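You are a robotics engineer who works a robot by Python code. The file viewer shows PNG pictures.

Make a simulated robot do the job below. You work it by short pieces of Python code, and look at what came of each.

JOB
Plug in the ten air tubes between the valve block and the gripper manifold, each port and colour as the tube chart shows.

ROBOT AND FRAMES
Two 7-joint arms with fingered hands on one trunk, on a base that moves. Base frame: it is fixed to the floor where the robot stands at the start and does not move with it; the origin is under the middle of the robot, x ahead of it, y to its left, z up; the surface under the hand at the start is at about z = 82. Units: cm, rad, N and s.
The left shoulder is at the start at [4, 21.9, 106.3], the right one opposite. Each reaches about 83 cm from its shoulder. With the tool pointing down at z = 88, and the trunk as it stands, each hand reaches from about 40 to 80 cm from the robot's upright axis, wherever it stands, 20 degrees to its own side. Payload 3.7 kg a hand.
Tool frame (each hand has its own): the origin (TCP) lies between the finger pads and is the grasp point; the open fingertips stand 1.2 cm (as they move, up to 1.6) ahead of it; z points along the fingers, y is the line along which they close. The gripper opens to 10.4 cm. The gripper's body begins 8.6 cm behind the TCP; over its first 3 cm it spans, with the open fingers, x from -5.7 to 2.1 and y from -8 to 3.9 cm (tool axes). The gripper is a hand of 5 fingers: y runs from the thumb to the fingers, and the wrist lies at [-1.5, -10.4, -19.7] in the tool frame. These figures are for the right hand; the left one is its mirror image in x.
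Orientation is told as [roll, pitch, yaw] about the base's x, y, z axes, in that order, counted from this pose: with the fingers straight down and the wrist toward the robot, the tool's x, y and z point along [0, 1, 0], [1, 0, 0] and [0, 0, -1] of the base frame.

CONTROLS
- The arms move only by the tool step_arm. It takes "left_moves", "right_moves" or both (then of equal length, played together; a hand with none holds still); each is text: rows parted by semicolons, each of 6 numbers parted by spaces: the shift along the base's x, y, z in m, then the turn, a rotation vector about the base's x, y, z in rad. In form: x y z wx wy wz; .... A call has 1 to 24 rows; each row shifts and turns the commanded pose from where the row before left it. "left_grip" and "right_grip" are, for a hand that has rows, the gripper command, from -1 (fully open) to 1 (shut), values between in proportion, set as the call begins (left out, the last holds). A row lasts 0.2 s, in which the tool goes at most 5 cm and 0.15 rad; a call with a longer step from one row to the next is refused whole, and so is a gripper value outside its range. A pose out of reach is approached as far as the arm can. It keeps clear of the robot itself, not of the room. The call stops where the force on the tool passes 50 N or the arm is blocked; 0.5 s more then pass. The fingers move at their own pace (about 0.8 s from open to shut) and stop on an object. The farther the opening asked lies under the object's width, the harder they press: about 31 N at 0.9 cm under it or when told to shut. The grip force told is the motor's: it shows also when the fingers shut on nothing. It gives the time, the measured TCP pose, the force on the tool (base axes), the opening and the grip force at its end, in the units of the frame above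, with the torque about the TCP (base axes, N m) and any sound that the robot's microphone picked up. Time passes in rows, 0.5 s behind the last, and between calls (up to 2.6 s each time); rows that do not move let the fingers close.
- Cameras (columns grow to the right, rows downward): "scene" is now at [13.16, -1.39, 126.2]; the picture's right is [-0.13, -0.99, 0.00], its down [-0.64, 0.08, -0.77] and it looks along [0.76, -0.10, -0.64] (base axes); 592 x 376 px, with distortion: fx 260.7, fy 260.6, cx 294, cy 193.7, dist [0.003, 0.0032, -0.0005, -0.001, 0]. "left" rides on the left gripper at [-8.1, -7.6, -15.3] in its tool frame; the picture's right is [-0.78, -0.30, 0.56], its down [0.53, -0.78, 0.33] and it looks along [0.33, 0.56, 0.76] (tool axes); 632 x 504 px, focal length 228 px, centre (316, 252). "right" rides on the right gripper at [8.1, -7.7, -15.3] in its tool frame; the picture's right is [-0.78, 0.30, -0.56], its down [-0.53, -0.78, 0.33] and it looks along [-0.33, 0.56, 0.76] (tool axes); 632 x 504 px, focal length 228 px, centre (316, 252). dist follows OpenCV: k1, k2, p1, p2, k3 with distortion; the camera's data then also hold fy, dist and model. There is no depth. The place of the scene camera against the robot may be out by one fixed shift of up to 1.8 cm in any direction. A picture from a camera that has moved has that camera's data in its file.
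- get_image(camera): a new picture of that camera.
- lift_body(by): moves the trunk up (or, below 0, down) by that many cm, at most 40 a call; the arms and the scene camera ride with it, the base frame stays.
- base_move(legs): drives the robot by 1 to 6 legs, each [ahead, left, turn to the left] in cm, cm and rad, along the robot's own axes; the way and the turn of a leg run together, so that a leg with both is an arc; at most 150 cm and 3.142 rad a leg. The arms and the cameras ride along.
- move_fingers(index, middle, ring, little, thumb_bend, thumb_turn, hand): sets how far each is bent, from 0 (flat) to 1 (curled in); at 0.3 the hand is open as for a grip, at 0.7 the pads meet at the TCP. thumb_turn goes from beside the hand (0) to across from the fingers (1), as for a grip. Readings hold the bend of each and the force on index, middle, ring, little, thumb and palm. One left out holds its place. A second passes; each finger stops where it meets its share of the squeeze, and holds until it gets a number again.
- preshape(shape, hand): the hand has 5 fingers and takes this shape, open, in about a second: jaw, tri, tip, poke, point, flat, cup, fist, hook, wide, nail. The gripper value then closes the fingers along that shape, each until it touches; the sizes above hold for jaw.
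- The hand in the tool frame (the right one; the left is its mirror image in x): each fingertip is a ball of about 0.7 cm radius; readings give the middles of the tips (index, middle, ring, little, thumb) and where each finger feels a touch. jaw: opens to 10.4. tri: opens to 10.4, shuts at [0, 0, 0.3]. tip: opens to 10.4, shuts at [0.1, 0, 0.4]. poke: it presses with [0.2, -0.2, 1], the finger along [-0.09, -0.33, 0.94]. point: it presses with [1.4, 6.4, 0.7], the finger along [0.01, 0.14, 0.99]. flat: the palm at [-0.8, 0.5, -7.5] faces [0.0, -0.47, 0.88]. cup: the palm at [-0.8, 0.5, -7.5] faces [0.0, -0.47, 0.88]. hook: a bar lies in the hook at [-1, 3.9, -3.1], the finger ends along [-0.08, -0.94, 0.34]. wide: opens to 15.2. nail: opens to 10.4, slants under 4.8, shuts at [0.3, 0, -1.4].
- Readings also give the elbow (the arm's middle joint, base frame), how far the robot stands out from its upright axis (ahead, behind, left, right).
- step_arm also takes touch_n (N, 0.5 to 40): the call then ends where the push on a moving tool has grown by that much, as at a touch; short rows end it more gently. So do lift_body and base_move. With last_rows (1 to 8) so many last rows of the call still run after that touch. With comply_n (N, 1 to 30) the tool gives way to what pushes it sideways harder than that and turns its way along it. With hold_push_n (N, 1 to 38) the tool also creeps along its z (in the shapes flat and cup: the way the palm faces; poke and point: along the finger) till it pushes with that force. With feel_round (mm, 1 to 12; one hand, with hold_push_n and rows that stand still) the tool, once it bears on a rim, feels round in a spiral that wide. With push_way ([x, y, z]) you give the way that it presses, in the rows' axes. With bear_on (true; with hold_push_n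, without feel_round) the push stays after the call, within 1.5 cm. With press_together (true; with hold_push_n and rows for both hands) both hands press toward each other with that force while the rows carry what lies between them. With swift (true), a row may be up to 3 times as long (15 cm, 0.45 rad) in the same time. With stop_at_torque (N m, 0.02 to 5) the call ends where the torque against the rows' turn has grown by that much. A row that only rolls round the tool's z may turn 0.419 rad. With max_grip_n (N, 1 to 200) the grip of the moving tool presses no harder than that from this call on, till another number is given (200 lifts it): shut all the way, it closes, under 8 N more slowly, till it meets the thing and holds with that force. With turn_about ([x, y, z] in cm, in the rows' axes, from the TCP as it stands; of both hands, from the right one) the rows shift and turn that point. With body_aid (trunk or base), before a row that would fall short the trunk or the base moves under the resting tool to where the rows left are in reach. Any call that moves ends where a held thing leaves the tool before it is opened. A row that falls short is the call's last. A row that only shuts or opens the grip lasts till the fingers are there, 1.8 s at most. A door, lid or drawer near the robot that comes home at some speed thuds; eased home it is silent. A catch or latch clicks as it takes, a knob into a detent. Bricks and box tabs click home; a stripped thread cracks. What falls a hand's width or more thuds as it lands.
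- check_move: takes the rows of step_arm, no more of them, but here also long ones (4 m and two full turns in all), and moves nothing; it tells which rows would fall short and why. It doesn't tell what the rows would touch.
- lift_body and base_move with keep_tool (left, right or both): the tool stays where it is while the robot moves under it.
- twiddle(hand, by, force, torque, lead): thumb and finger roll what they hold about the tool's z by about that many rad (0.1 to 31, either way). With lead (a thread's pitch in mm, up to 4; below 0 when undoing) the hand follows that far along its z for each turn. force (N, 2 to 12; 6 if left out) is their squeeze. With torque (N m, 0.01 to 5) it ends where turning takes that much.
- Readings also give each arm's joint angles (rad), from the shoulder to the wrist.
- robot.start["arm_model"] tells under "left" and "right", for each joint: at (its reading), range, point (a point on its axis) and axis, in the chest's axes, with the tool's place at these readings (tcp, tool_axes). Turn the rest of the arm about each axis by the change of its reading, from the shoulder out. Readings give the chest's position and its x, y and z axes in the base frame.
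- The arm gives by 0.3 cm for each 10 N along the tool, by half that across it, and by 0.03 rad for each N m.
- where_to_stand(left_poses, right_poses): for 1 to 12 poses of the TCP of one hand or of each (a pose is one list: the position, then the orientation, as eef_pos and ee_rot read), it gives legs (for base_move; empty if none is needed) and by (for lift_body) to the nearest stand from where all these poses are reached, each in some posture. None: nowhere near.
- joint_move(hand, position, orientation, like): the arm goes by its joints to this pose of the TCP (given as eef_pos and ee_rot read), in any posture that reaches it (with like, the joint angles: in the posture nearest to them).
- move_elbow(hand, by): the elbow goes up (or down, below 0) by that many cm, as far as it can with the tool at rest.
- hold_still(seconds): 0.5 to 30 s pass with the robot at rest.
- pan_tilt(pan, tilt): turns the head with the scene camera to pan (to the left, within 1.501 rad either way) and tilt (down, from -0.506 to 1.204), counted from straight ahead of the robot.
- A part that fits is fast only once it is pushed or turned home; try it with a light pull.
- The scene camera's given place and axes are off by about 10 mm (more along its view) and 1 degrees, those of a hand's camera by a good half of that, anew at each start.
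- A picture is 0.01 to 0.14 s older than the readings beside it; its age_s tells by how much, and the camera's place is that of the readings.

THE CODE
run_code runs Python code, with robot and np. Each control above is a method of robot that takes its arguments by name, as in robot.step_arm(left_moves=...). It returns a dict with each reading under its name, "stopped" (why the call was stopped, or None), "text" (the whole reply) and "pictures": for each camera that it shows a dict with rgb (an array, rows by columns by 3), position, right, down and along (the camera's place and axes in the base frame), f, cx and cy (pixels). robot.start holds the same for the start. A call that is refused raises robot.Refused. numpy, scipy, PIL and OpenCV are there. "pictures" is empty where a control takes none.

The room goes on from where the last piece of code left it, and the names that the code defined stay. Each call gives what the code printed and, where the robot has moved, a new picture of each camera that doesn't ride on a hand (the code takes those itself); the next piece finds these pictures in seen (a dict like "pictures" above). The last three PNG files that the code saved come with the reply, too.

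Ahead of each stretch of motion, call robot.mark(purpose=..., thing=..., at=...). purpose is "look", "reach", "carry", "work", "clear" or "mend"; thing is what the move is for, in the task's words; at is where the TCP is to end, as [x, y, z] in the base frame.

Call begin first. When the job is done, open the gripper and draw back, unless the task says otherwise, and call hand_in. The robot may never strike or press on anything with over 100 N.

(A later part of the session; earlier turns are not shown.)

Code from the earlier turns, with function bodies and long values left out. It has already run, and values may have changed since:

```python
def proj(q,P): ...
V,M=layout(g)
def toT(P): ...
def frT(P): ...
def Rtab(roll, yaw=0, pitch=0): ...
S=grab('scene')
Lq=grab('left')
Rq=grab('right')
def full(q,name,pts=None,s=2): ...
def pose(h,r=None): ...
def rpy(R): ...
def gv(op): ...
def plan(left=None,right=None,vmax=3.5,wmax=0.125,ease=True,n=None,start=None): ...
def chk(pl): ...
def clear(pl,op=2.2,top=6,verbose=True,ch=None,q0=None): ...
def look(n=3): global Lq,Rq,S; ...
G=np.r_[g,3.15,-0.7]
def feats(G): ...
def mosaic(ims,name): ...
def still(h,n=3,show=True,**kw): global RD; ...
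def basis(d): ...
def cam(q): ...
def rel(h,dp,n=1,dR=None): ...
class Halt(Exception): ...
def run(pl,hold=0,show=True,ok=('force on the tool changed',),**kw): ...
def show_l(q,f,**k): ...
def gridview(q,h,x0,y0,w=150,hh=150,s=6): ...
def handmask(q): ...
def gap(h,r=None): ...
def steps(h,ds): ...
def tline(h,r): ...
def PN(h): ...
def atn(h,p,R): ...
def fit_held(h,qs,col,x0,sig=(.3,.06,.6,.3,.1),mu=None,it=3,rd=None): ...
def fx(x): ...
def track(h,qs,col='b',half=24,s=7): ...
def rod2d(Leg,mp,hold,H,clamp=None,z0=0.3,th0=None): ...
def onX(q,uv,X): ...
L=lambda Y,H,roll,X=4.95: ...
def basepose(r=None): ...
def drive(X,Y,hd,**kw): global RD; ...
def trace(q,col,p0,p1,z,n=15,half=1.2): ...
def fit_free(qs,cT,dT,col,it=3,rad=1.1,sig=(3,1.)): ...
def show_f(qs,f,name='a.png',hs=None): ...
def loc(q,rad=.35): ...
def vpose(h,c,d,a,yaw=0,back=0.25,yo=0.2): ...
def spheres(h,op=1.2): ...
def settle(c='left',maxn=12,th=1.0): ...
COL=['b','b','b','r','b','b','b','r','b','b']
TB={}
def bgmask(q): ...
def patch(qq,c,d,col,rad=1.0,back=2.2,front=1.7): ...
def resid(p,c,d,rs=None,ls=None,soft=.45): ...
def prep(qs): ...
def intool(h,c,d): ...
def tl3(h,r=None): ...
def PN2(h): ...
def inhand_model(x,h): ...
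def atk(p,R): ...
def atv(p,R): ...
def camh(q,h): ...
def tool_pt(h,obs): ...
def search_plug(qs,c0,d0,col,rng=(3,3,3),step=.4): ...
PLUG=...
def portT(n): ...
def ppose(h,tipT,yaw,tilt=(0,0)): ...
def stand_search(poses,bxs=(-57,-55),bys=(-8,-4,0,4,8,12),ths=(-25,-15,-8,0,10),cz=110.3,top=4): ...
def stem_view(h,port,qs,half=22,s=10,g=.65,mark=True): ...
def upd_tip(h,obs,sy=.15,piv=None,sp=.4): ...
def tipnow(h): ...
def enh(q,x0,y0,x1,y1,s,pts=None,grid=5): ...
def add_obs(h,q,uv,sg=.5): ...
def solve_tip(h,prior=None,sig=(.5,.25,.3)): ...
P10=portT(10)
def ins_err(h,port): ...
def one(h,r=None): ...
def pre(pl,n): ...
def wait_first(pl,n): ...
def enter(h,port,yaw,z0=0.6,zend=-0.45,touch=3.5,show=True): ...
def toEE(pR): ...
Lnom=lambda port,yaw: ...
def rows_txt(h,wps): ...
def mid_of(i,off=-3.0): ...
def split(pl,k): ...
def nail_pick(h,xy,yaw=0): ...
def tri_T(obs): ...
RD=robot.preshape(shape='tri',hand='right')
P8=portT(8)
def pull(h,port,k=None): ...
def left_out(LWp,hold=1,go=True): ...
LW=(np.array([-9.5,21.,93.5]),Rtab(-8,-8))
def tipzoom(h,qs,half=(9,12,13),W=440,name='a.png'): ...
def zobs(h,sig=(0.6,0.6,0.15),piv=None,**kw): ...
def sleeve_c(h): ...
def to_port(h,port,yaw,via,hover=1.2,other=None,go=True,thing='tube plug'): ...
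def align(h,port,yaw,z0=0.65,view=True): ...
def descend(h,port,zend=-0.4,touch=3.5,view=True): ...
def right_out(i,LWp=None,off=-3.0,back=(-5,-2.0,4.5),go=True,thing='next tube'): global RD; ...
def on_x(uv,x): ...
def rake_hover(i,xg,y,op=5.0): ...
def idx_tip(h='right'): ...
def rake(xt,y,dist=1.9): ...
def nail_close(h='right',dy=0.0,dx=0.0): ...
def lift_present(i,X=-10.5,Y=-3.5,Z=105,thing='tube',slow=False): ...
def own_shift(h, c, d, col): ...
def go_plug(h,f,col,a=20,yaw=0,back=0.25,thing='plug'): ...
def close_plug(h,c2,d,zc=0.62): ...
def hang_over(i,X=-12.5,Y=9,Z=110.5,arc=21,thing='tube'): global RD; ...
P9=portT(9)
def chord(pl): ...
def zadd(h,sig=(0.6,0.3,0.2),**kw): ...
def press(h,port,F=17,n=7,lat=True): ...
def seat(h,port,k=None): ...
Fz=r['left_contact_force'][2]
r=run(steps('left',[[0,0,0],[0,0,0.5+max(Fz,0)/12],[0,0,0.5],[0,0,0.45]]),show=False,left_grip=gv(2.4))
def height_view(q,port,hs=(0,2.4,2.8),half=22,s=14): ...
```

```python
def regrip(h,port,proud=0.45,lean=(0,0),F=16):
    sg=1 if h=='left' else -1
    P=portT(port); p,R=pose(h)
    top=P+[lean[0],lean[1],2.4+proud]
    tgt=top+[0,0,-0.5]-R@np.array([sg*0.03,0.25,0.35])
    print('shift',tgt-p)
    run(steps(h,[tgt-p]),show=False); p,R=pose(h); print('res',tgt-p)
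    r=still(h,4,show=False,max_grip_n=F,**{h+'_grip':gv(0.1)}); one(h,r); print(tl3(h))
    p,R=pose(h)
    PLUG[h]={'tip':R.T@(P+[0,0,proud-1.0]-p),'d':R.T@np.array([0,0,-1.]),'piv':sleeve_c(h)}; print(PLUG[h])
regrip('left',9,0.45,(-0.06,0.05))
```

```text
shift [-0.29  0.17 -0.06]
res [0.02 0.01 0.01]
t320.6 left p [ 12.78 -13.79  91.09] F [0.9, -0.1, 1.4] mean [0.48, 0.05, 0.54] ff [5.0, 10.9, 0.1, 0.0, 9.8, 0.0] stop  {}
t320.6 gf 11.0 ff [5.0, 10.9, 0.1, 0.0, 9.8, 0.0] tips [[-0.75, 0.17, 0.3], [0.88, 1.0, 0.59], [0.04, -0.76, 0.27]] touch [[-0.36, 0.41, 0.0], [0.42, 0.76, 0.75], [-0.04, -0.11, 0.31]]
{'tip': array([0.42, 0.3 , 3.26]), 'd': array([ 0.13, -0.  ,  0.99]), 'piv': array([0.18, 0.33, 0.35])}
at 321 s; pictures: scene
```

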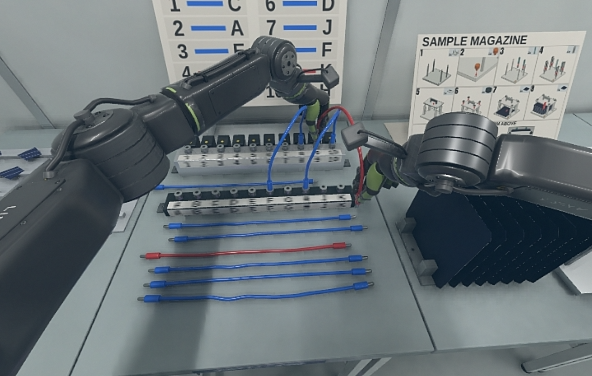

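```python
robot.mark(purpose='work',thing='red tube plug into valve port 9',at=list(frT(pose('left')[0]+[0,0,-0.6])))
ok=seat('left',9); print(ok)
```

```text
t322.1 left p [ 12.84 -13.84  90.81] F [-0.5, 2.8, 14.8] mean [0.12, 1.6, 11.73] ff [11.9, 19.6, 0.0, 0.0, 18.9, 0.1] stop  {}
err [ 0.09 -0.07 -0.83]
t322.1 gf 16.4 ff [11.9, 19.6, 0.0, 0.0, 18.9, 0.1] tips [[-0.85, 0.1, 0.21], [0.72, 1.14, 0.49], [-0.03, -0.7, 0.26]] touch [[-0.42, 0.33, -0.24], [0.52, 0.75, 0.63], [-0.03, -0.26, 0.29]]
t323.8 left p [ 12.8  -13.92  90.35] F [0.2, 2.5, 19.1] mean [-1.56, 2.69, 17.73] ff [12.2, 20.5, 0.1, 0.1, 19.4, 0.0] stop  {'heard': 'snap'}
err [ 0.07 -0.17 -1.28]
t323.8 gf 16.4 ff [12.2, 20.5, 0.1, 0.1, 19.4, 0.0] tips [[-0.74, 0.01, 0.24], [0.72, 1.14, 0.49], [-0.03, -0.7, 0.26]] touch [[-0.41, 0.26, -0.18], [0.49, 0.79, 0.59], [0.01, -0.19, 0.28]]
t325.3 left p [ 12.72 -13.85  90.58] F [-1.3, 1.8, -3.5] mean [-0.97, 1.28, -1.42] ff [9.0, 13.8, 0.0, 0.0, 13.1, 0.0] stop  {}
dz 2.01 rose 0.23
t325.3 gf 16.5 ff [9.0, 13.8, 0.0, 0.0, 13.1, 0.0] tips [[-0.74, 0.01, 0.24], [0.89, 1.07, 0.62], [0.08, -0.69, 0.22]] touch [[-0.39, 0.21, -0.12], [0.55, 0.72, 0.61], [0.04, -0.2, 0.3]]
True
at 325 s; pictures: scene, a.png
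```

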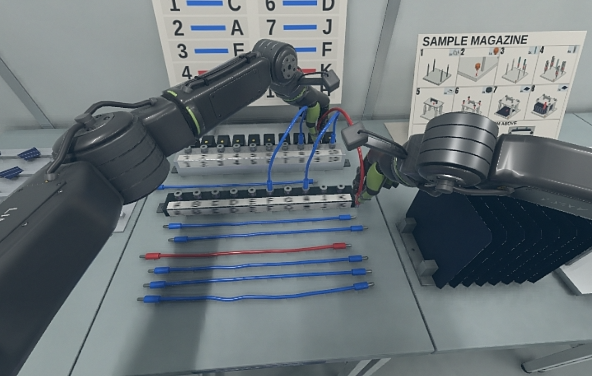

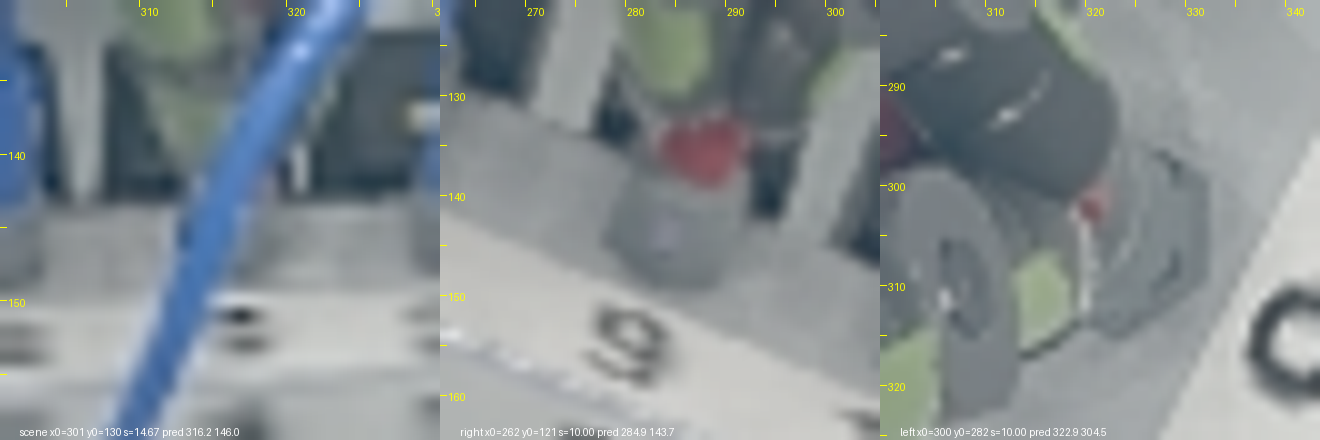

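```python
p0,R0=pose('left')
V=(np.array([-8.,8,93.5]),Rtab(-4,-28))
pl=plan(left=[(p0+[0,0,2.5],R0),(p0+[-0.5,0.5,9],R0),(p0+[-4,6,15],Rtab(-5,-32)),(np.array([-2,5,103.]),Rtab(-4,-28)),V])
clear(pl,op=4,top=3); chk(pl)
robot.mark(purpose='clear',thing='red plug seated in valve port 9',at=list(frT(V[0])))
r=run(wait_first(pl,2),hold=0,left_grip=gv(3.2),show=False); one('left',r); print(tl3('right'))
look(3); prep([S,Lq,Rq]); tipzoom('right',[S,Lq,Rq]); full(Lq,'b.png',s=2)
```

```text
rows 16 [((1.1, 'itip', 0), ('l', 'vports')), ((1.4, 'mdip', 0), ('l', 'sol')), ((2.3, 'lmcp', 0), ('l', 'chart'))] LR (9.8, 'cam/imcp', 0) {'left': array([0.  , 0.32]), 'right': array([0.  , 0.44])}
t330.0 left p [-7.95  8.03 93.88] F [0.2, 0.3, -0.4] mean None ff [0.0, 0.1, 0.0, 0.0, 0.1, 0.1] stop  {}
t330.0 gf 8.4 ff [5.4, 2.1, 0.0, 0.1, 5.5, 0.0] tips [[0.92, 1.28, 0.36], [-0.93, 0.13, 0.1], [-0.02, -0.6, 0.15]] touch [[0.6, 0.98, 0.28], [-0.36, 0.38, 0.33], [-0.04, 0.04, 0.37]]
scene x0,y0 348 196 s 24 offX 0 pred [356.7 204.6] -> picture [222. 220.]
left x0,y0 489 69 s 18 offX 432 pred [500.7  81.1] -> picture [651. 227.]
right x0,y0 287 282 s 16 offX 864 pred [300.5 295.5] -> picture [1087.  223.]
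at 330 s; pictures: scene, a.png, b.png
```

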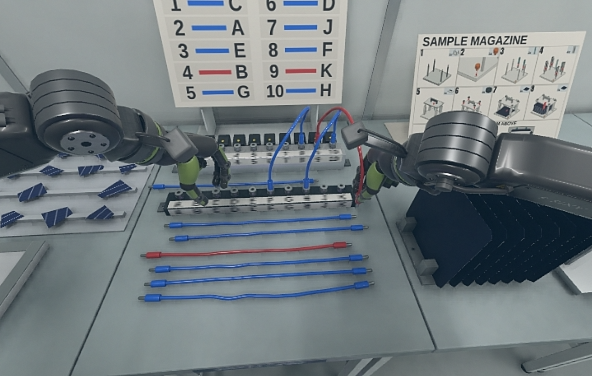

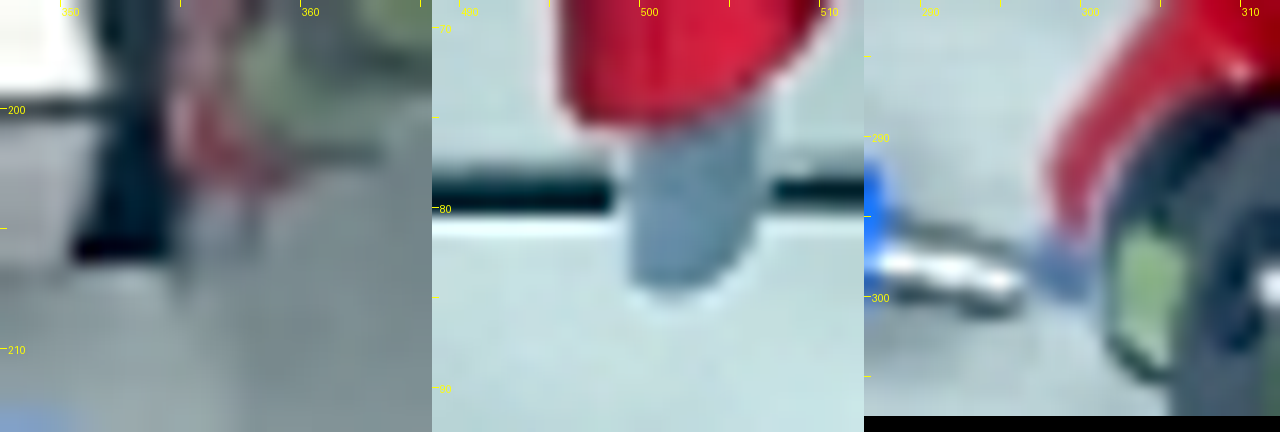

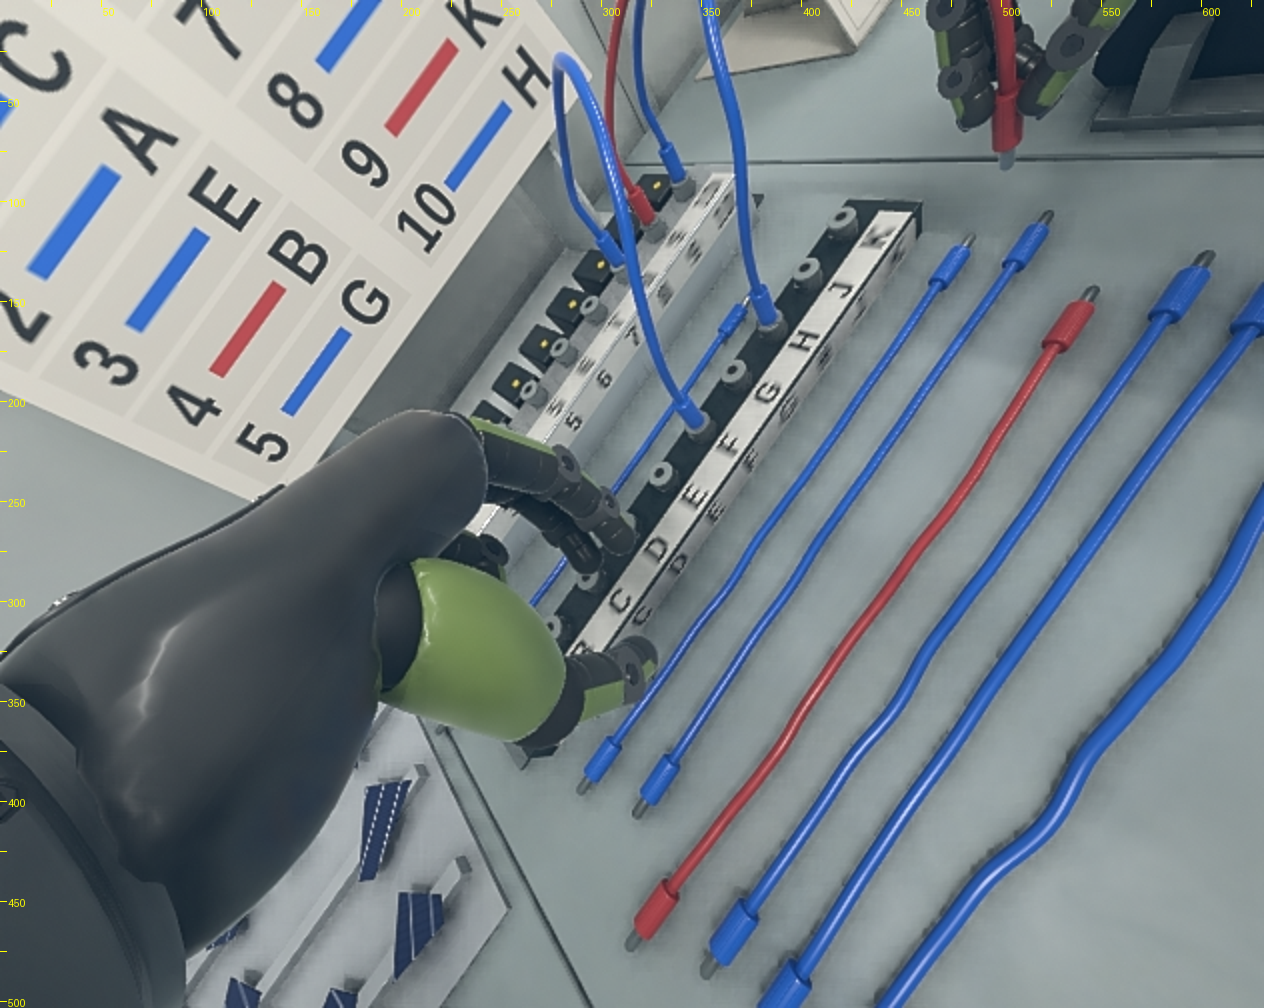

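```python
zobs('right',sig=(0.6,0.6,0.4),left=(688,232,0.5),right=(1080,255,0.6),scene=(220,235,0.7))
PK=portT('K')
r=to_port('right','K',-35,[ppose('right',PK+[-3,-0.5,2.4],-28)],hover=0.9,thing='red tube plug')
```

```text
right tip [-0.59  0.2   3.48] sd [0.08 0.05 0.07] d [-0.23 -0.11  0.97] res [ 0.3  0.1 -0.1 -0.7  0.3  0.3 -0.1 -0.3  0.1] | world [ -8.25 -19.27  88.13]
pose [ -0.63 -17.85  90.15] [ 13.63  -6.56 -35.78]
rows 5 [((3.1, 'mdip', 5), ('r', 'mports')), ((3.4, 'lmcp', 0), ('r', 'stack')), ((4.4, 'ttip', 5), ('r', 'man'))] LR (11.8, 'imcp/cam', 5) {'left': array([0.  , 0.33]), 'right': array([0.  , 0.46])}
t332.3 right p [ -0.77 -17.91  90.08] F [-0.3, -0.2, -0.1] mean None ff [5.6, 2.3, 0.0, 0.0, 5.9, 0.0] stop  {}
t332.3 gf 0.0 ff [0.0, 0.1, 0.1, 0.0, 0.0, 0.2] tips [[-0.9, 2.33, 0.4], [0.9, 2.31, 0.3], [0.07, -2.38, 0.23]] touch []
t332.3 gf 8.7 ff [5.6, 2.3, 0.0, 0.0, 5.9, 0.0] tips [[0.92, 1.28, 0.36], [-0.92, 0.22, 0.16], [-0.02, -0.6, 0.15]] touch [[0.62, 1.07, 0.27], [-0.3, 0.4, 0.27], [-0.01, 0.06, 0.32]]
err [-0.12 -0.06  0.84]
scene x0,y0 333 174 s 24 offX 0 pred [341.9 182.8] -> picture [226. 222.]
left x0,y0 409 89 s 18 offX 432 pred [420.5 100.8] -> picture [649. 222.]
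right x0,y0 287 286 s 16 offX 864 pred [299.9 298.8] -> picture [1079.  212.]
at 332 s; pictures: scene, a.png
```

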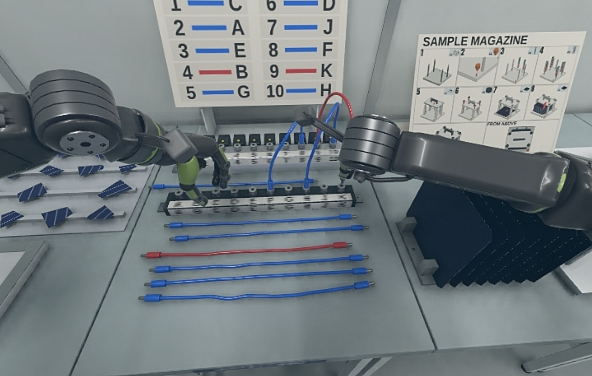

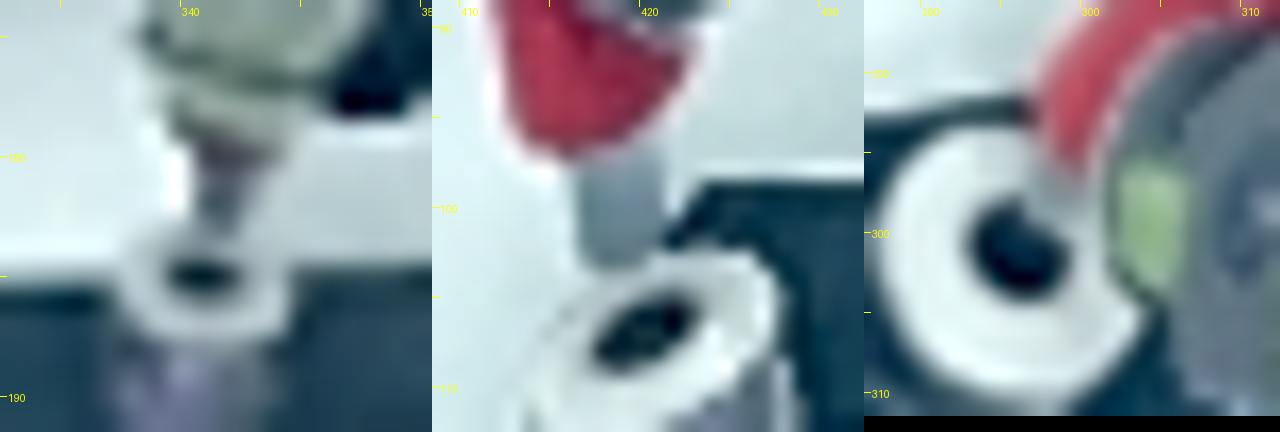

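```python
zobs('right',sig=(0.5,0.5,0.15),left=(622,225,0.4),right=(1072,176,0.6),scene=(220,212,0.5)); print(ins_err('right','K'))
robot.mark(purpose='work',thing='red tube plug into manifold port K',at=list(frT(pose('right')[0]+[0,0,-1.9])))
r=descend('right','K')
```

```text
right tip [-0.42  0.37  3.55] sd [0.06 0.08 0.09] d [-0.2  -0.07  0.98] res [-1.4  0.3  1.7  1.4 -0.3 -0.6  0.3  0.4  0.5] | world [  0.13 -18.01  86.6 ]
[ 0.13 -0.01  0.82]
t334.0 right p [ -0.73 -17.96  88.95] F [0.4, -0.5, 2.3] mean None ff [4.6, 1.8, 0.1, 0.0, 5.3, 0.0] stop  {}
err [ 0.18 -0.07 -0.31]
t334.0 gf 9.4 ff [4.6, 1.8, 0.1, 0.0, 5.3, 0.0] tips [[0.92, 1.28, 0.36], [-0.92, 0.22, 0.16], [-0.12, -0.51, 0.18]] touch [[0.56, 1.05, 0.24], [-0.3, 0.46, 0.15], [0.0, 0.14, 0.16]]
at 334 s; pictures: scene, a.png
```

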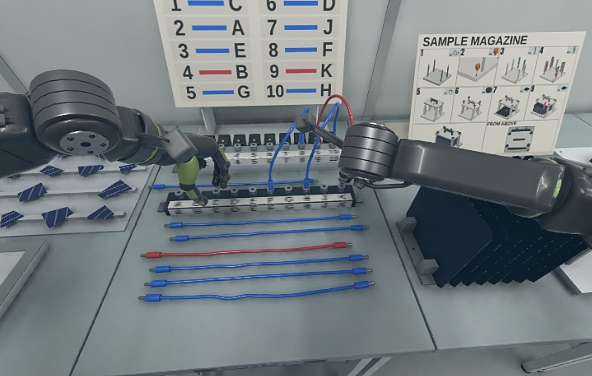

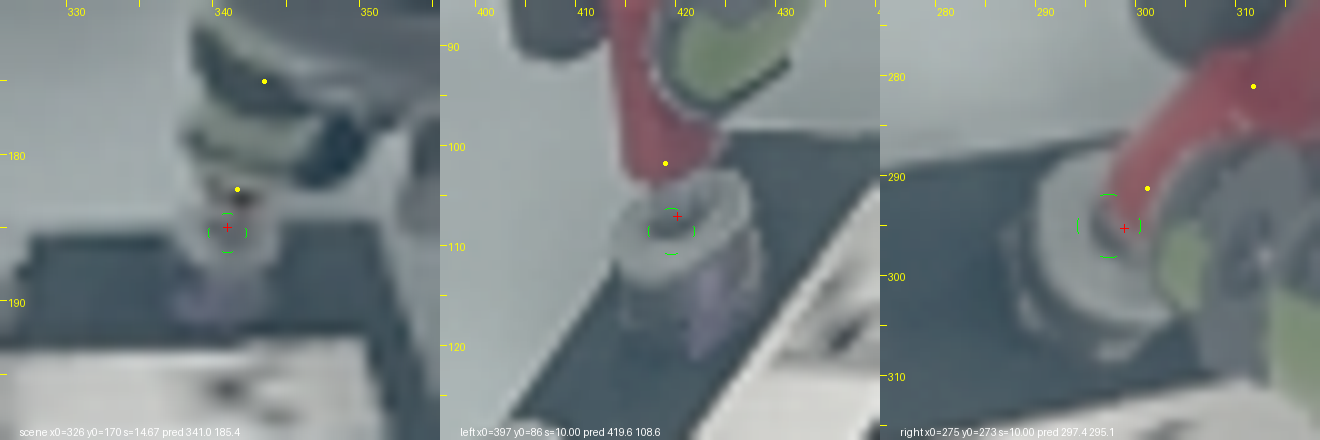

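```python
def press(h,port,F=20,n=7,lat=True,grip=18):
    e=ins_err(h,port)
    ds=[[-e[0]*0.6,-e[1]*0.6,0] if lat else [0,0,0]]+[[0,0,0]]*(n-1)
    r=run(steps(h,ds),show=False,hold_push_n=F,push_way=[0,0,-1],max_grip_n=grip)
    one(h,r); print('err',ins_err(h,port)); print(tl3(h))
    return r
def seat(h,port,k=None):
    k=k or (11 if h=='left' else 15)
    r=press(h,port)
    if r.get('heard')!='snap':
        hz=pose(h)[0][2]-portT(port)[2]
        if hz>1.75 and r[h+'_contact_force'][2]>8:
            r=press(h,port,F=24,n=4,lat=False)
    ok=r.get('heard')=='snap'
    if ok:
        z0=pose(h)[0][2]
        F=r[h+'_contact_force'][2]; dz=(F+5.)/k
        robot.mark(purpose='work',thing='light pull on the plug in port %s'%port,at=list(frT(pose(h)[0]+[0,0,0.3])))
        r=run(steps(h,[[0,0,dz/3]]*3+[[0,0,0]]*2),show=False); one(h,r); print('dz %.2f rose %.2f'%(dz,pose(h)[0][2]-z0)); print(tl3(h))
    look(3); prep([S,Lq,Rq]); stem_view(h,port,[S,Rq,Lq] if h=='left' else [S,Lq,Rq],half=22,s=10,mark=False)
    return ok
print(seat('right','K'))
```

```text
t335.9 right p [ -0.81 -17.65  87.4 ] F [-0.7, 5.3, 13.9] mean [-0.28, 3.07, 10.3] ff [14.3, 0.3, 0.1, 0.0, 0.1, 0.1] stop  {}
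err [ 0.12  0.25 -1.85]
t335.9 gf 17.8 ff [14.3, 0.3, 0.1, 0.0, 0.1, 0.1] tips [[1.02, 0.63, 0.28], [-1.09, -0.11, -0.07], [-0.14, -0.2, 0.1]] touch [[0.6, 1.14, -0.46], [-0.54, 1.44, -0.73]]
False
at 336 s; pictures: scene, a.png
```

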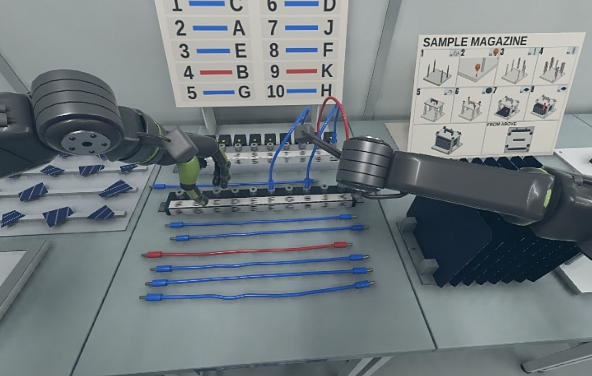

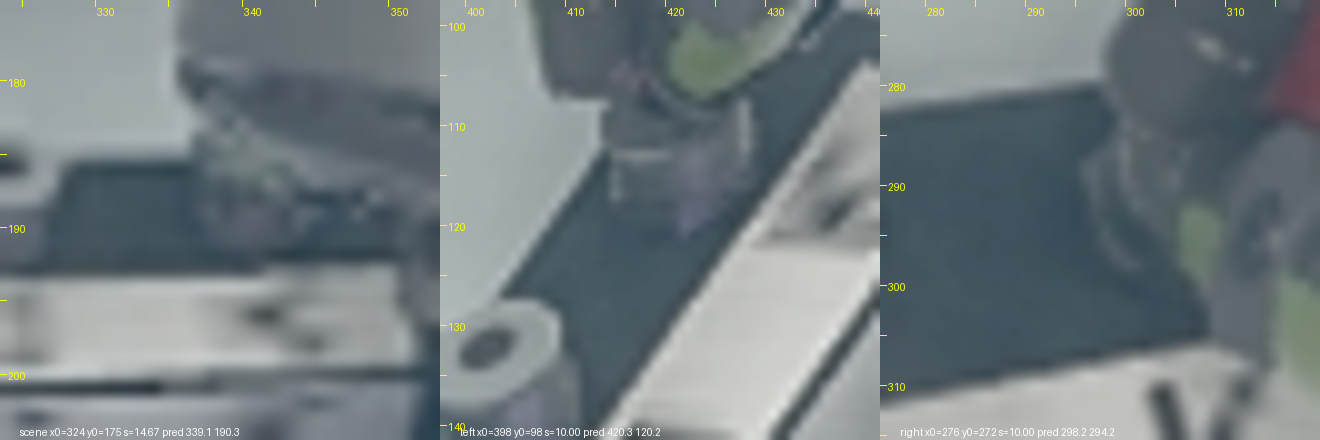

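```python
mosaic([enh(Lq,395,70,445,125,9),enh(Rq,285,255,345,315,8),enh(S,325,165,360,200,12)],'a.png'); full(Rq,'b.png',s=2)
```

```text
at 336 s; pictures: a.png, b.png
```

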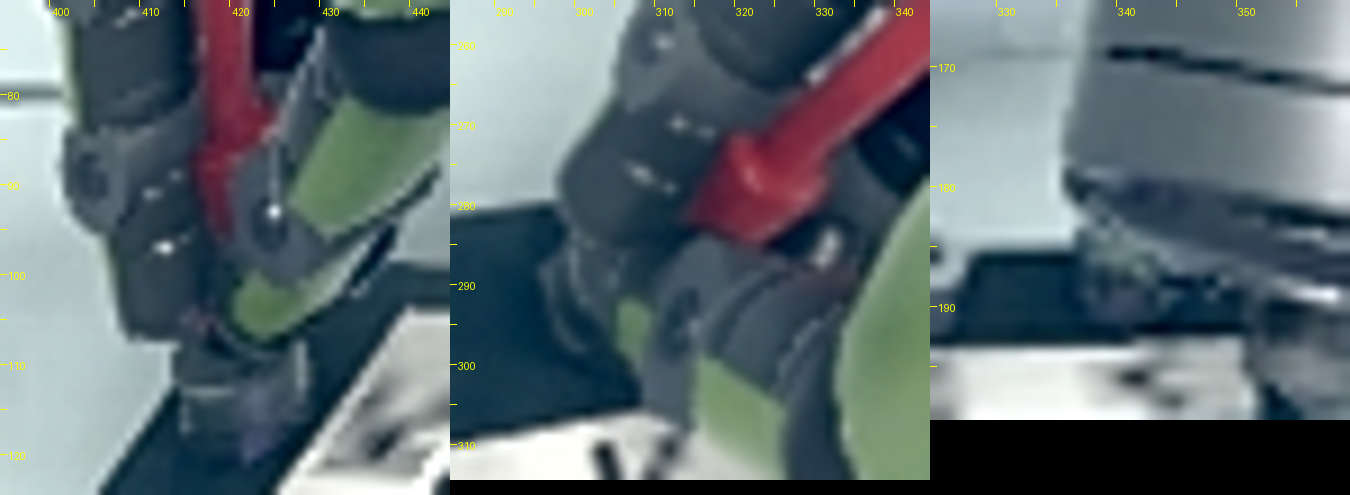

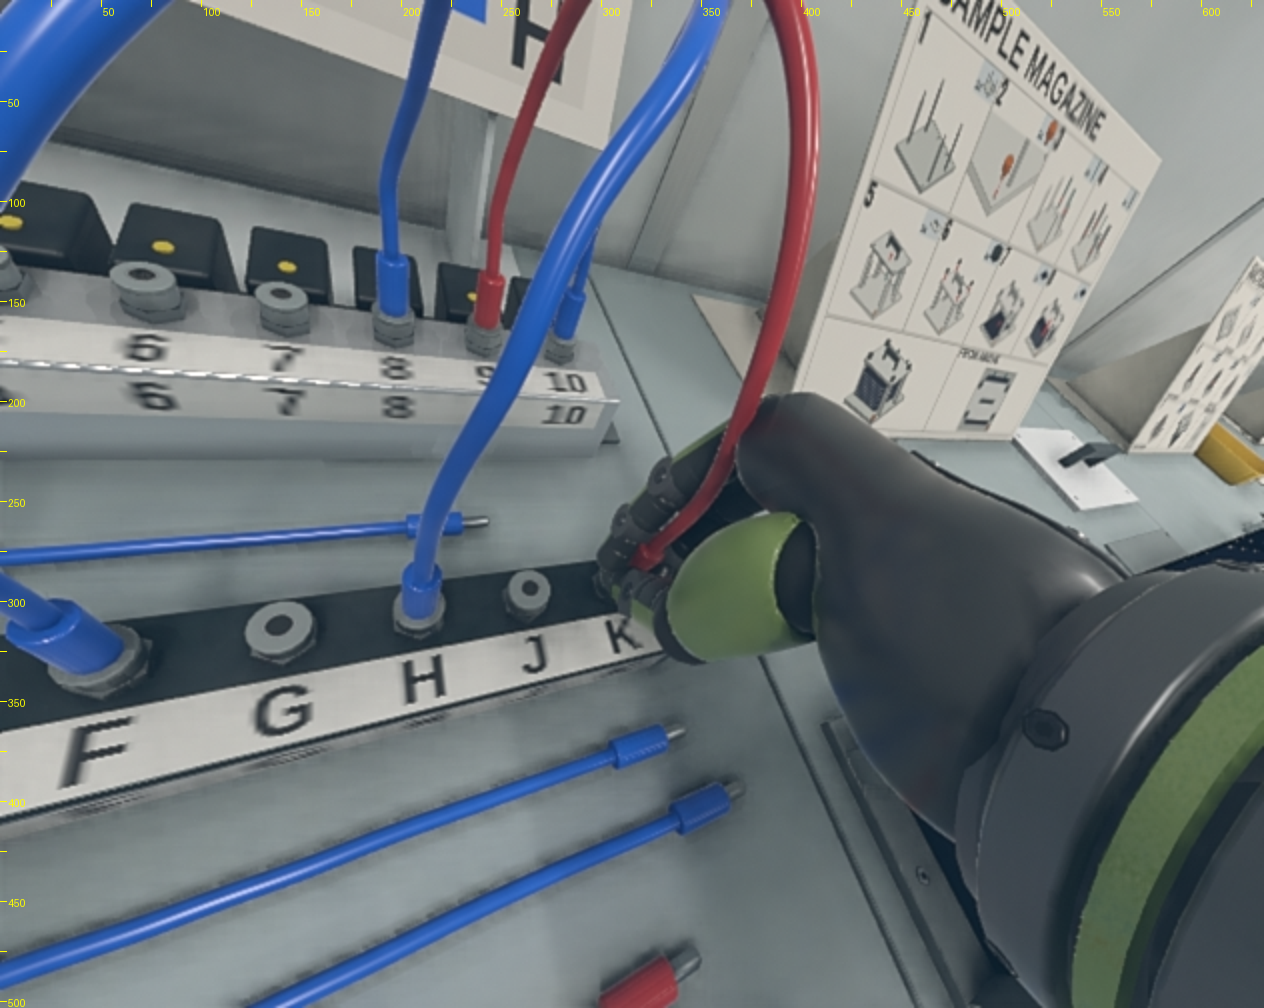

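```python
def let_stand(h,port,k,op=2.4,roll=None):
    P=portT(port); Fz=RD[h+'_contact_force'][2]
    robot.mark(purpose='mend',thing='grip on the plug standing in port %s'%port,at=list(frT(P+[0,0,2.7])))
    u=max(Fz-2,0)/k
    r=run(steps(h,[[0,0,u/2]]*2),show=False); one(h,r)
    p,R=pose(h); Fz=r[h+'_contact_force'][2]
    sg=1 if h=='left' else -1
    R2=R if roll is None else Rtab(roll,rpy(R)[2],0)
    tgt=P+[0,0,2.35]-R2@np.array([sg*0.03,0.25,0.35])+[0,0,max(Fz,0)/k]
    pl=wait_first(plan(**{h:[(tgt,R2)]},n=3),1)
    r=run(pl,show=False,**{h+'_grip':gv(op)}); one(h,r); print(tl3(h))
    look(3); prep([S,Lq,Rq])
    mosaic([height_view(Lq,port,s=10),height_view(Rq,port,s=10),height_view(S,port,half=14,s=15)],'a.png')
let_stand('right','K',15,roll=8)
```

```text
t336.5 right p [ -0.98 -17.59  87.36] F [1.6, 5.5, 3.5] mean None ff [13.9, 0.4, 0.0, 0.0, 0.1, 0.0] stop  {}
t340.2 right p [ -0.06 -18.23  88.66] F [0.4, -0.1, -0.4] mean None ff [0.0, 0.0, 0.1, 0.0, 0.0, 0.0] stop  {}
t340.2 gf 0.0 ff [0.0, 0.0, 0.1, 0.0, 0.0, 0.0] tips [[0.82, 1.9, 0.36], [-0.94, 1.92, 0.42], [0.04, -1.98, 0.33]] touch []
at 340 s; pictures: scene, a.png
```

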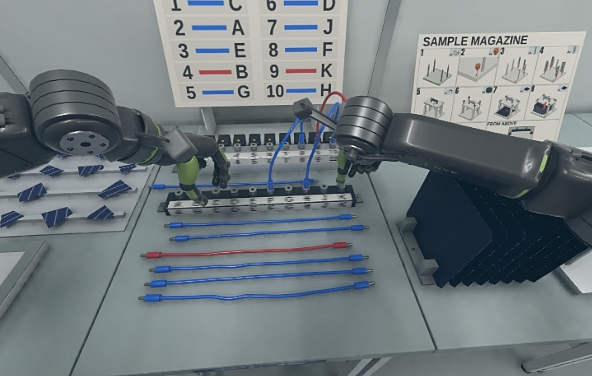

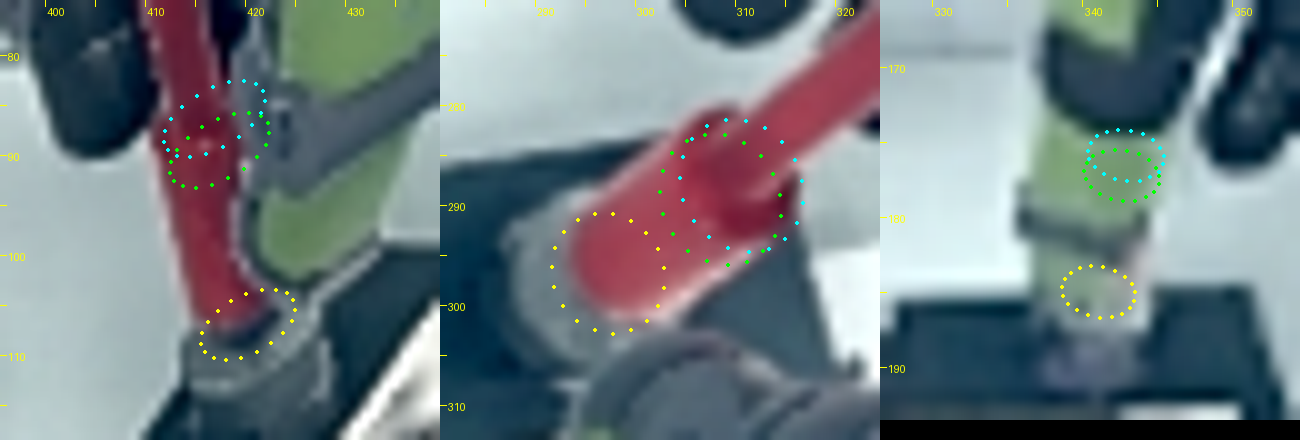

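```python
regrip('right','K',0.45,(0.1,0.03),F=14)
```

```text
shift [-0.06  0.4  -0.18]
res [ 0.07 -0.06 -0.09]
t343.2 right p [ -0.11 -18.    88.47] F [0.3, -2.7, 0.8] mean [0.37, -1.18, 0.41] ff [8.9, 13.7, 0.0, 0.0, 10.4, 0.0] stop  {}
t343.2 gf 14.1 ff [8.9, 13.7, 0.0, 0.0, 10.4, 0.0] tips [[0.85, 0.28, 0.36], [-0.85, 0.88, 0.43], [-0.01, -0.78, 0.23]] touch [[0.46, 0.45, 0.15], [-0.49, 0.66, 1.04], [0.11, -0.34, 0.22]]
{'tip': array([-0.36,  0.07,  3.22]), 'd': array([-0.13, -0.  ,  0.99]), 'piv': array([-0.07,  0.23,  0.47])}
at 343 s; pictures: scene
```

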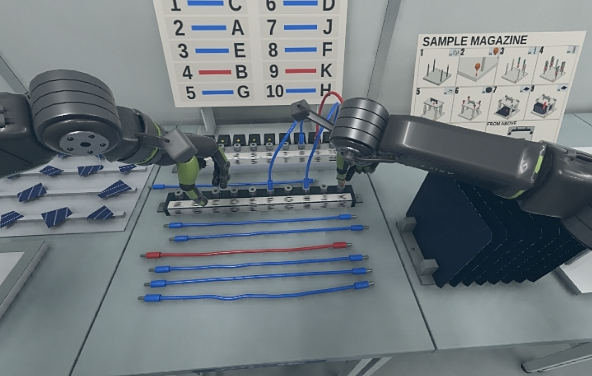

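```python
def press(h,port,F=20,n=7,lat=False,grip=None):
    e=ins_err(h,port)
    ds=[[-e[0]*0.6,-e[1]*0.6,0] if lat else [0,0,0]]+[[0,0,0]]*(n-1)
    kw={} if grip is None else {'max_grip_n':grip}
    r=run(steps(h,ds),show=False,hold_push_n=F,push_way=[0,0,-1],**kw)
    one(h,r); print('err',ins_err(h,port)); print(tl3(h))
    return r
def seat(h,port,k=None,n=7):
    k=k or (11 if h=='left' else 15)
    r=press(h,port,n=n)
    if r.get('heard')!='snap':
        hz=pose(h)[0][2]-portT(port)[2]
        if hz>1.75 and r[h+'_contact_force'][2]>8 and r[h+'_finger forces'][4]>3:
            r=press(h,port,F=24,n=4)
    ok=r.get('heard')=='snap'
    if ok:
        z0=pose(h)[0][2]
        F=r[h+'_contact_force'][2]; dz=(F+5.)/k
        robot.mark(purpose='work',thing='light pull on the plug in port %s'%port,at=list(frT(pose(h)[0]+[0,0,0.3])))
        r=run(steps(h,[[0,0,dz/3]]*3+[[0,0,0]]*2),show=False); one(h,r); print('dz %.2f rose %.2f'%(dz,pose(h)[0][2]-z0)); print(tl3(h))
    look(3); prep([S,Lq,Rq]); stem_view(h,port,[S,Rq,Lq] if h=='left' else [S,Lq,Rq],half=22,s=10,mark=False)
    return ok
robot.mark(purpose='work',thing='red tube plug into manifold port K',at=list(frT(pose('right')[0]+[0,0,-0.6])))
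print(seat('right','K',n=5))
```

```text
t344.7 right p [ -0.25 -17.97  87.67] F [-1.4, -3.6, 15.9] mean [-0.8, -3.3, 11.01] ff [9.0, 15.3, 0.0, 0.0, 14.4, 0.0] stop  {'heard': 'snap'}
err [-0.11  0.03 -1.35]
t344.7 gf 14.5 ff [9.0, 15.3, 0.0, 0.0, 14.4, 0.0] tips [[0.78, 0.16, 0.32], [-0.85, 0.88, 0.43], [-0.01, -0.78, 0.23]] touch [[0.53, 0.31, 0.01], [-0.5, 0.63, 0.92], [-0.05, -0.25, 0.19]]
t345.7 right p [ -0.27 -17.99  87.94] F [-0.2, -3.1, -1.6] mean [-0.25, -2.1, -0.91] ff [7.9, 12.4, 0.0, 0.1, 9.6, 0.0] stop  {}
dz 1.39 rose 0.27
t345.7 gf 13.5 ff [7.9, 12.4, 0.0, 0.1, 9.6, 0.0] tips [[0.9, 0.27, 0.29], [-0.92, 1.0, 0.47], [-0.01, -0.78, 0.23]] touch [[0.55, 0.46, 0.1], [-0.51, 0.72, 0.92], [0.01, -0.15, 0.19]]
True
at 346 s; pictures: scene, a.png
```

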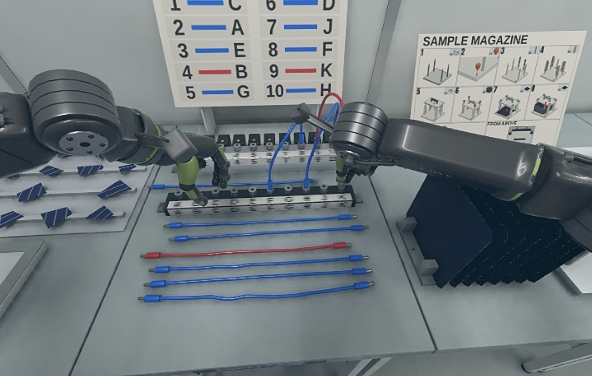

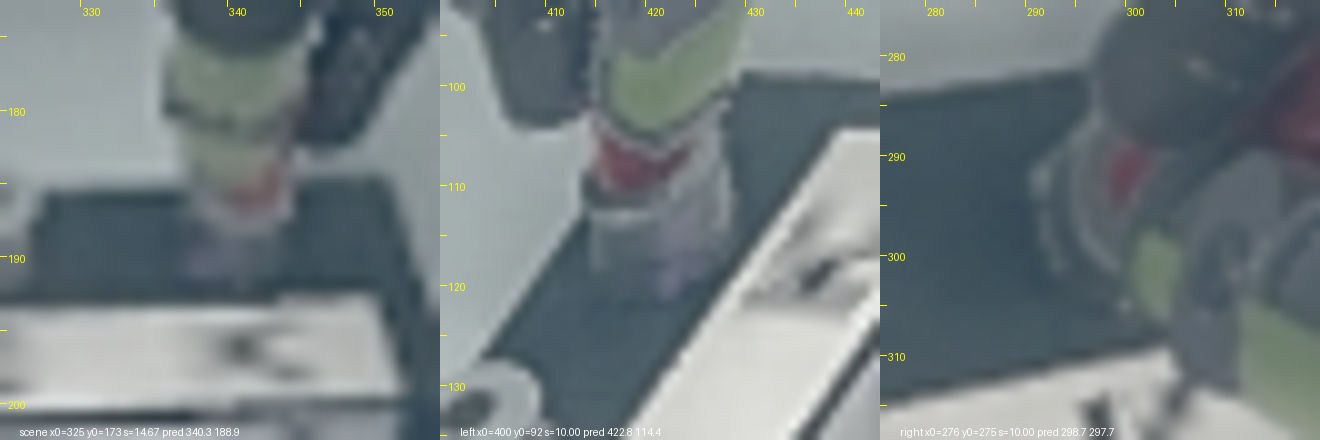

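```python
z0=pose('right')[0][2]
r=run(steps('right',[[0,0,0.3],[0,0,0],[0,0,0]]),show=False); one('right',r); print('rose',pose('right')[0][2]-z0)
def retrace(i,q=None):
    q=q or S
    X0=TB[i]['T'][:,0].mean(); y0,y1=TB[i]['T'][0,1],TB[i]['T'][-1,1]
    T=trace(q,COL[i],[X0,y0],[X0,y1],82.33,n=22,half=1.5); TB[i]['T']=T; return T
print(np.round(retrace(6)[:,0],2)); print(np.round(retrace(5)[:,0],2))
if r['right_contact_force'][2]<-3:
    T=right_out(6,LWp=LW,back=(-5,-0.5,4.5),thing='blue tube for 7-J')
```

```text
t346.4 right p [ -0.22 -18.02  88.19] F [0.0, -2.8, -3.3] mean [0.4, -2.81, -3.2] ff [7.5, 12.3, 0.0, 0.0, 9.1, 0.0] stop  {}
rose 0.25
[-21.82 -21.92 -21.99 -22.04 -22.07 -22.13 -22.45 -22.67 -22.56 -22.44 -22.56 -22.65 -22.74 -22.76 -22.75 -22.7  -22.61 -22.54 -22.45 -22.32 -22.19 -22.04]
[-19.14 -19.13 -19.1  -19.09 -19.07 -19.09 -19.07 -19.13 -19.08 -19.01 -19.   -19.03 -19.05 -19.04 -19.06 -19.06 -19.08 -19.07 -19.12 -19.13 -19.15 -19.15]
rows 11 [((1.5, 'mdip', 0), ('r', 'mports')), ((2.4, 'mdip', 0), ('r', 'man')), ((2.4, 'mdip', 11), ('r', 'table')), ((4.8, 'fa2', 0), ('r', 'stack'))] LR (9.2, 'cam/cam', 7) {'left': array([0.  , 0.23]), 'right': array([0.  , 0.25])}
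t351.6 right p [-22.74  -3.03  85.91] F [0.5, 0.8, -0.6] mean None ff [0.0, 0.0, 0.0, 0.0, 0.0, 0.0] stop  {}
[-22.75  -3.  ] [-22.54   1.   -22.62  -0.   -22.7   -1.   -22.81  -2.   -22.87  -3.   -22.85  -4.   -22.88  -5.  ] loc [-0.03 -0.08  0.01] 10
at 353 s; pictures: scene, a.png
```

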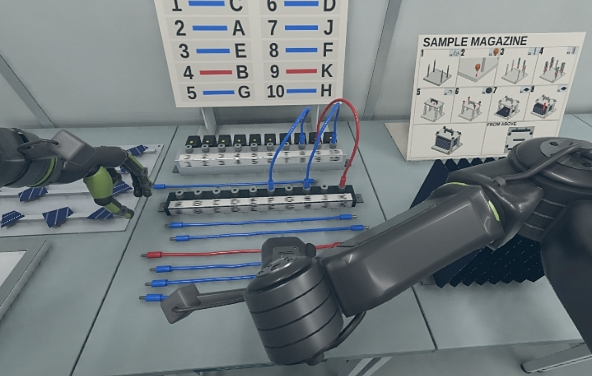

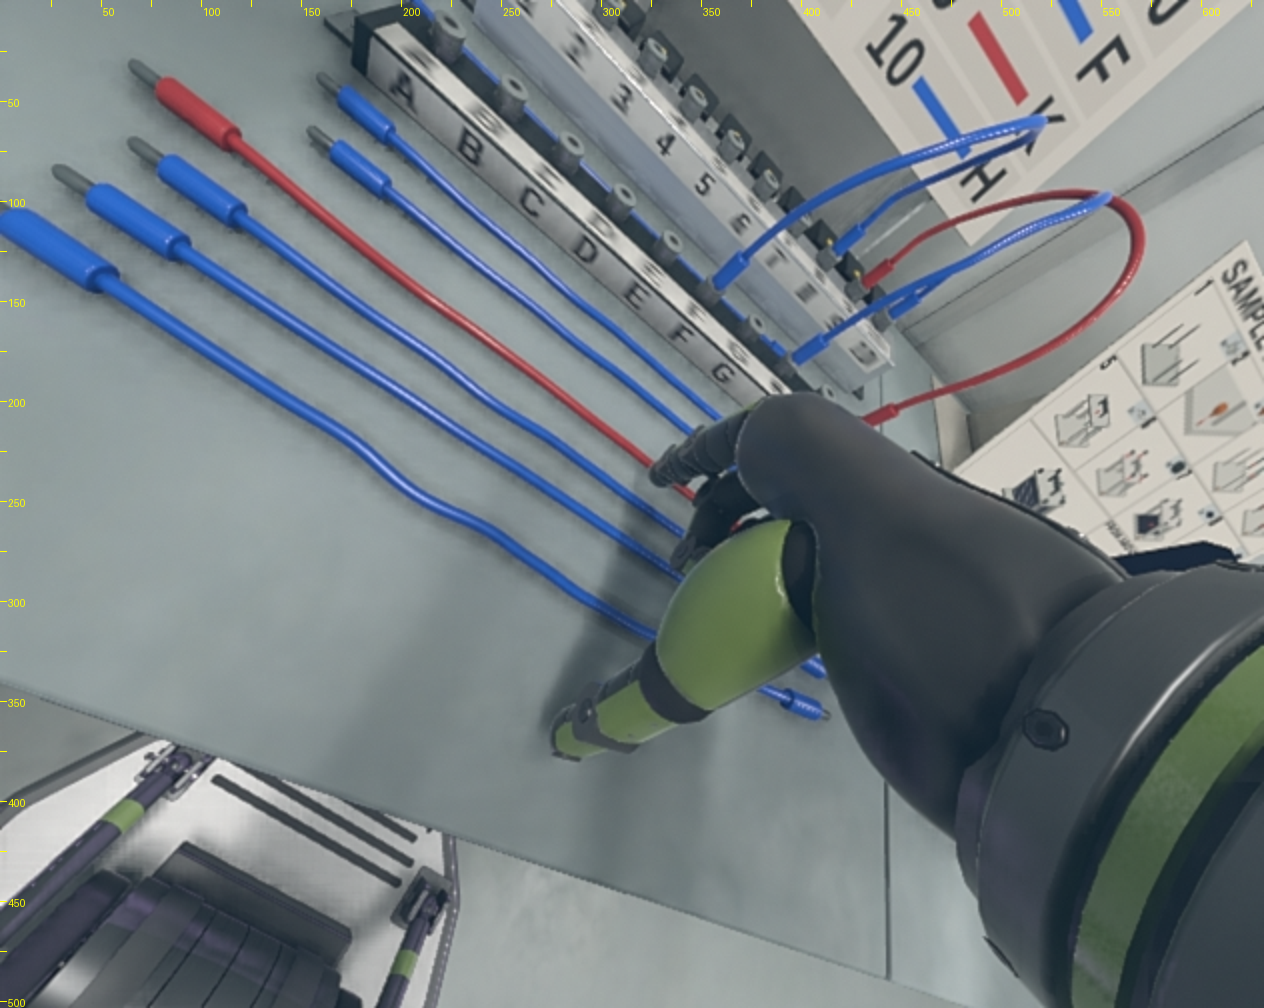

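```python
def inview(q,port):
    uv=proj(cam(q),frT(portT(port)+[0,0,1.4]))[0]; H_,W_=q['rgb'].shape[:2]
    return 24<uv[0]<W_-24 and 24<uv[1]<H_-24
mosaic([height_view(S,p_,half=11,s=10) for p_ in ('F','H','K',8,9,10)],'a.png')
mosaic([height_view(Lq,p_,half=22,s=6) for p_ in ('F','H','K',8,9,10) if inview(Lq,p_)],'b.png')
```

```text
Traceback (most recent call last):
  File "code186", line 4, in <module>
    mosaic([height_view(S,p_,half=11,s=10) for p_ in ('F','H','K',8,9,10)],'a.png')
            ~~~~~~~~~~~^^^^^^^^^^^^^^^^^^^
  File "code174", line 2, in height_view
    P=portT(port); c=proj(cam(q),frT(P+[0,0,1.4]))[0]; x0,y0=int(c[0])-half,int(c[1])-half
  File "code73", line 4, in portT
    return toT(V[n-1]) if isinstance(n,int) else toT(M['ABCDEFGHJK'.index(n)])
               ~^^^^^
IndexError: tuple index out of range
at 353 s; pictures: none, as the robot has not moved
```

```python
import types
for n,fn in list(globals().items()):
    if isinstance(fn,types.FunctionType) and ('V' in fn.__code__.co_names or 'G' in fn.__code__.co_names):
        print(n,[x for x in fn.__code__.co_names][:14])
print(G, np.shape(M), P8,P9,P10)
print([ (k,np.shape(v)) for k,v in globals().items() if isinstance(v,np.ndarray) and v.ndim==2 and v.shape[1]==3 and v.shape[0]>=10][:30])
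```

```text
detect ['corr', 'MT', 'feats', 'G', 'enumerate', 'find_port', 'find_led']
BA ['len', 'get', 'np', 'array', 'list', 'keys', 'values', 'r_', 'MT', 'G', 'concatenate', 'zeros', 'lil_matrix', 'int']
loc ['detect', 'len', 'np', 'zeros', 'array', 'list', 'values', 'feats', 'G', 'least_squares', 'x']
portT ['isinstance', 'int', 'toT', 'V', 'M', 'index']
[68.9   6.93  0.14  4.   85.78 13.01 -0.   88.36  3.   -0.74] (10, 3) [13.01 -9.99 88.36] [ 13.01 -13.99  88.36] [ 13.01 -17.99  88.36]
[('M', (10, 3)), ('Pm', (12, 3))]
at 353 s; pictures: none, as the robot has not moved
```

```python
VPORTS=np.array([P10+[0,4.0*(10-n)*(P8[1]-P10[1])/8,0] for n in range(1,11)])
MPORTS=np.array([toT(x) for x in M])
def portT(n):
    return (VPORTS[n-1] if isinstance(n,(int,np.integer)) else MPORTS['ABCDEFGHJK'.index(n)]).copy()
F_=feats(G); print(np.abs(np.array([toT(x) for x in F_[:10]])-VPORTS).max(), np.abs(np.array([toT(x) for x in F_[10:20]])-MPORTS).max())
mosaic([height_view(S,p_,half=11,s=10) for p_ in ('F','H','K',8,9,10)],'a.png')
mosaic([height_view(Lq,p_,half=22,s=6) for p_ in ('F','H','K',8,9,10) if inview(Lq,p_)],'b.png')
```

```text
1.7763568394002505e-14 0.0
at 353 s; pictures: a.png, b.png
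```

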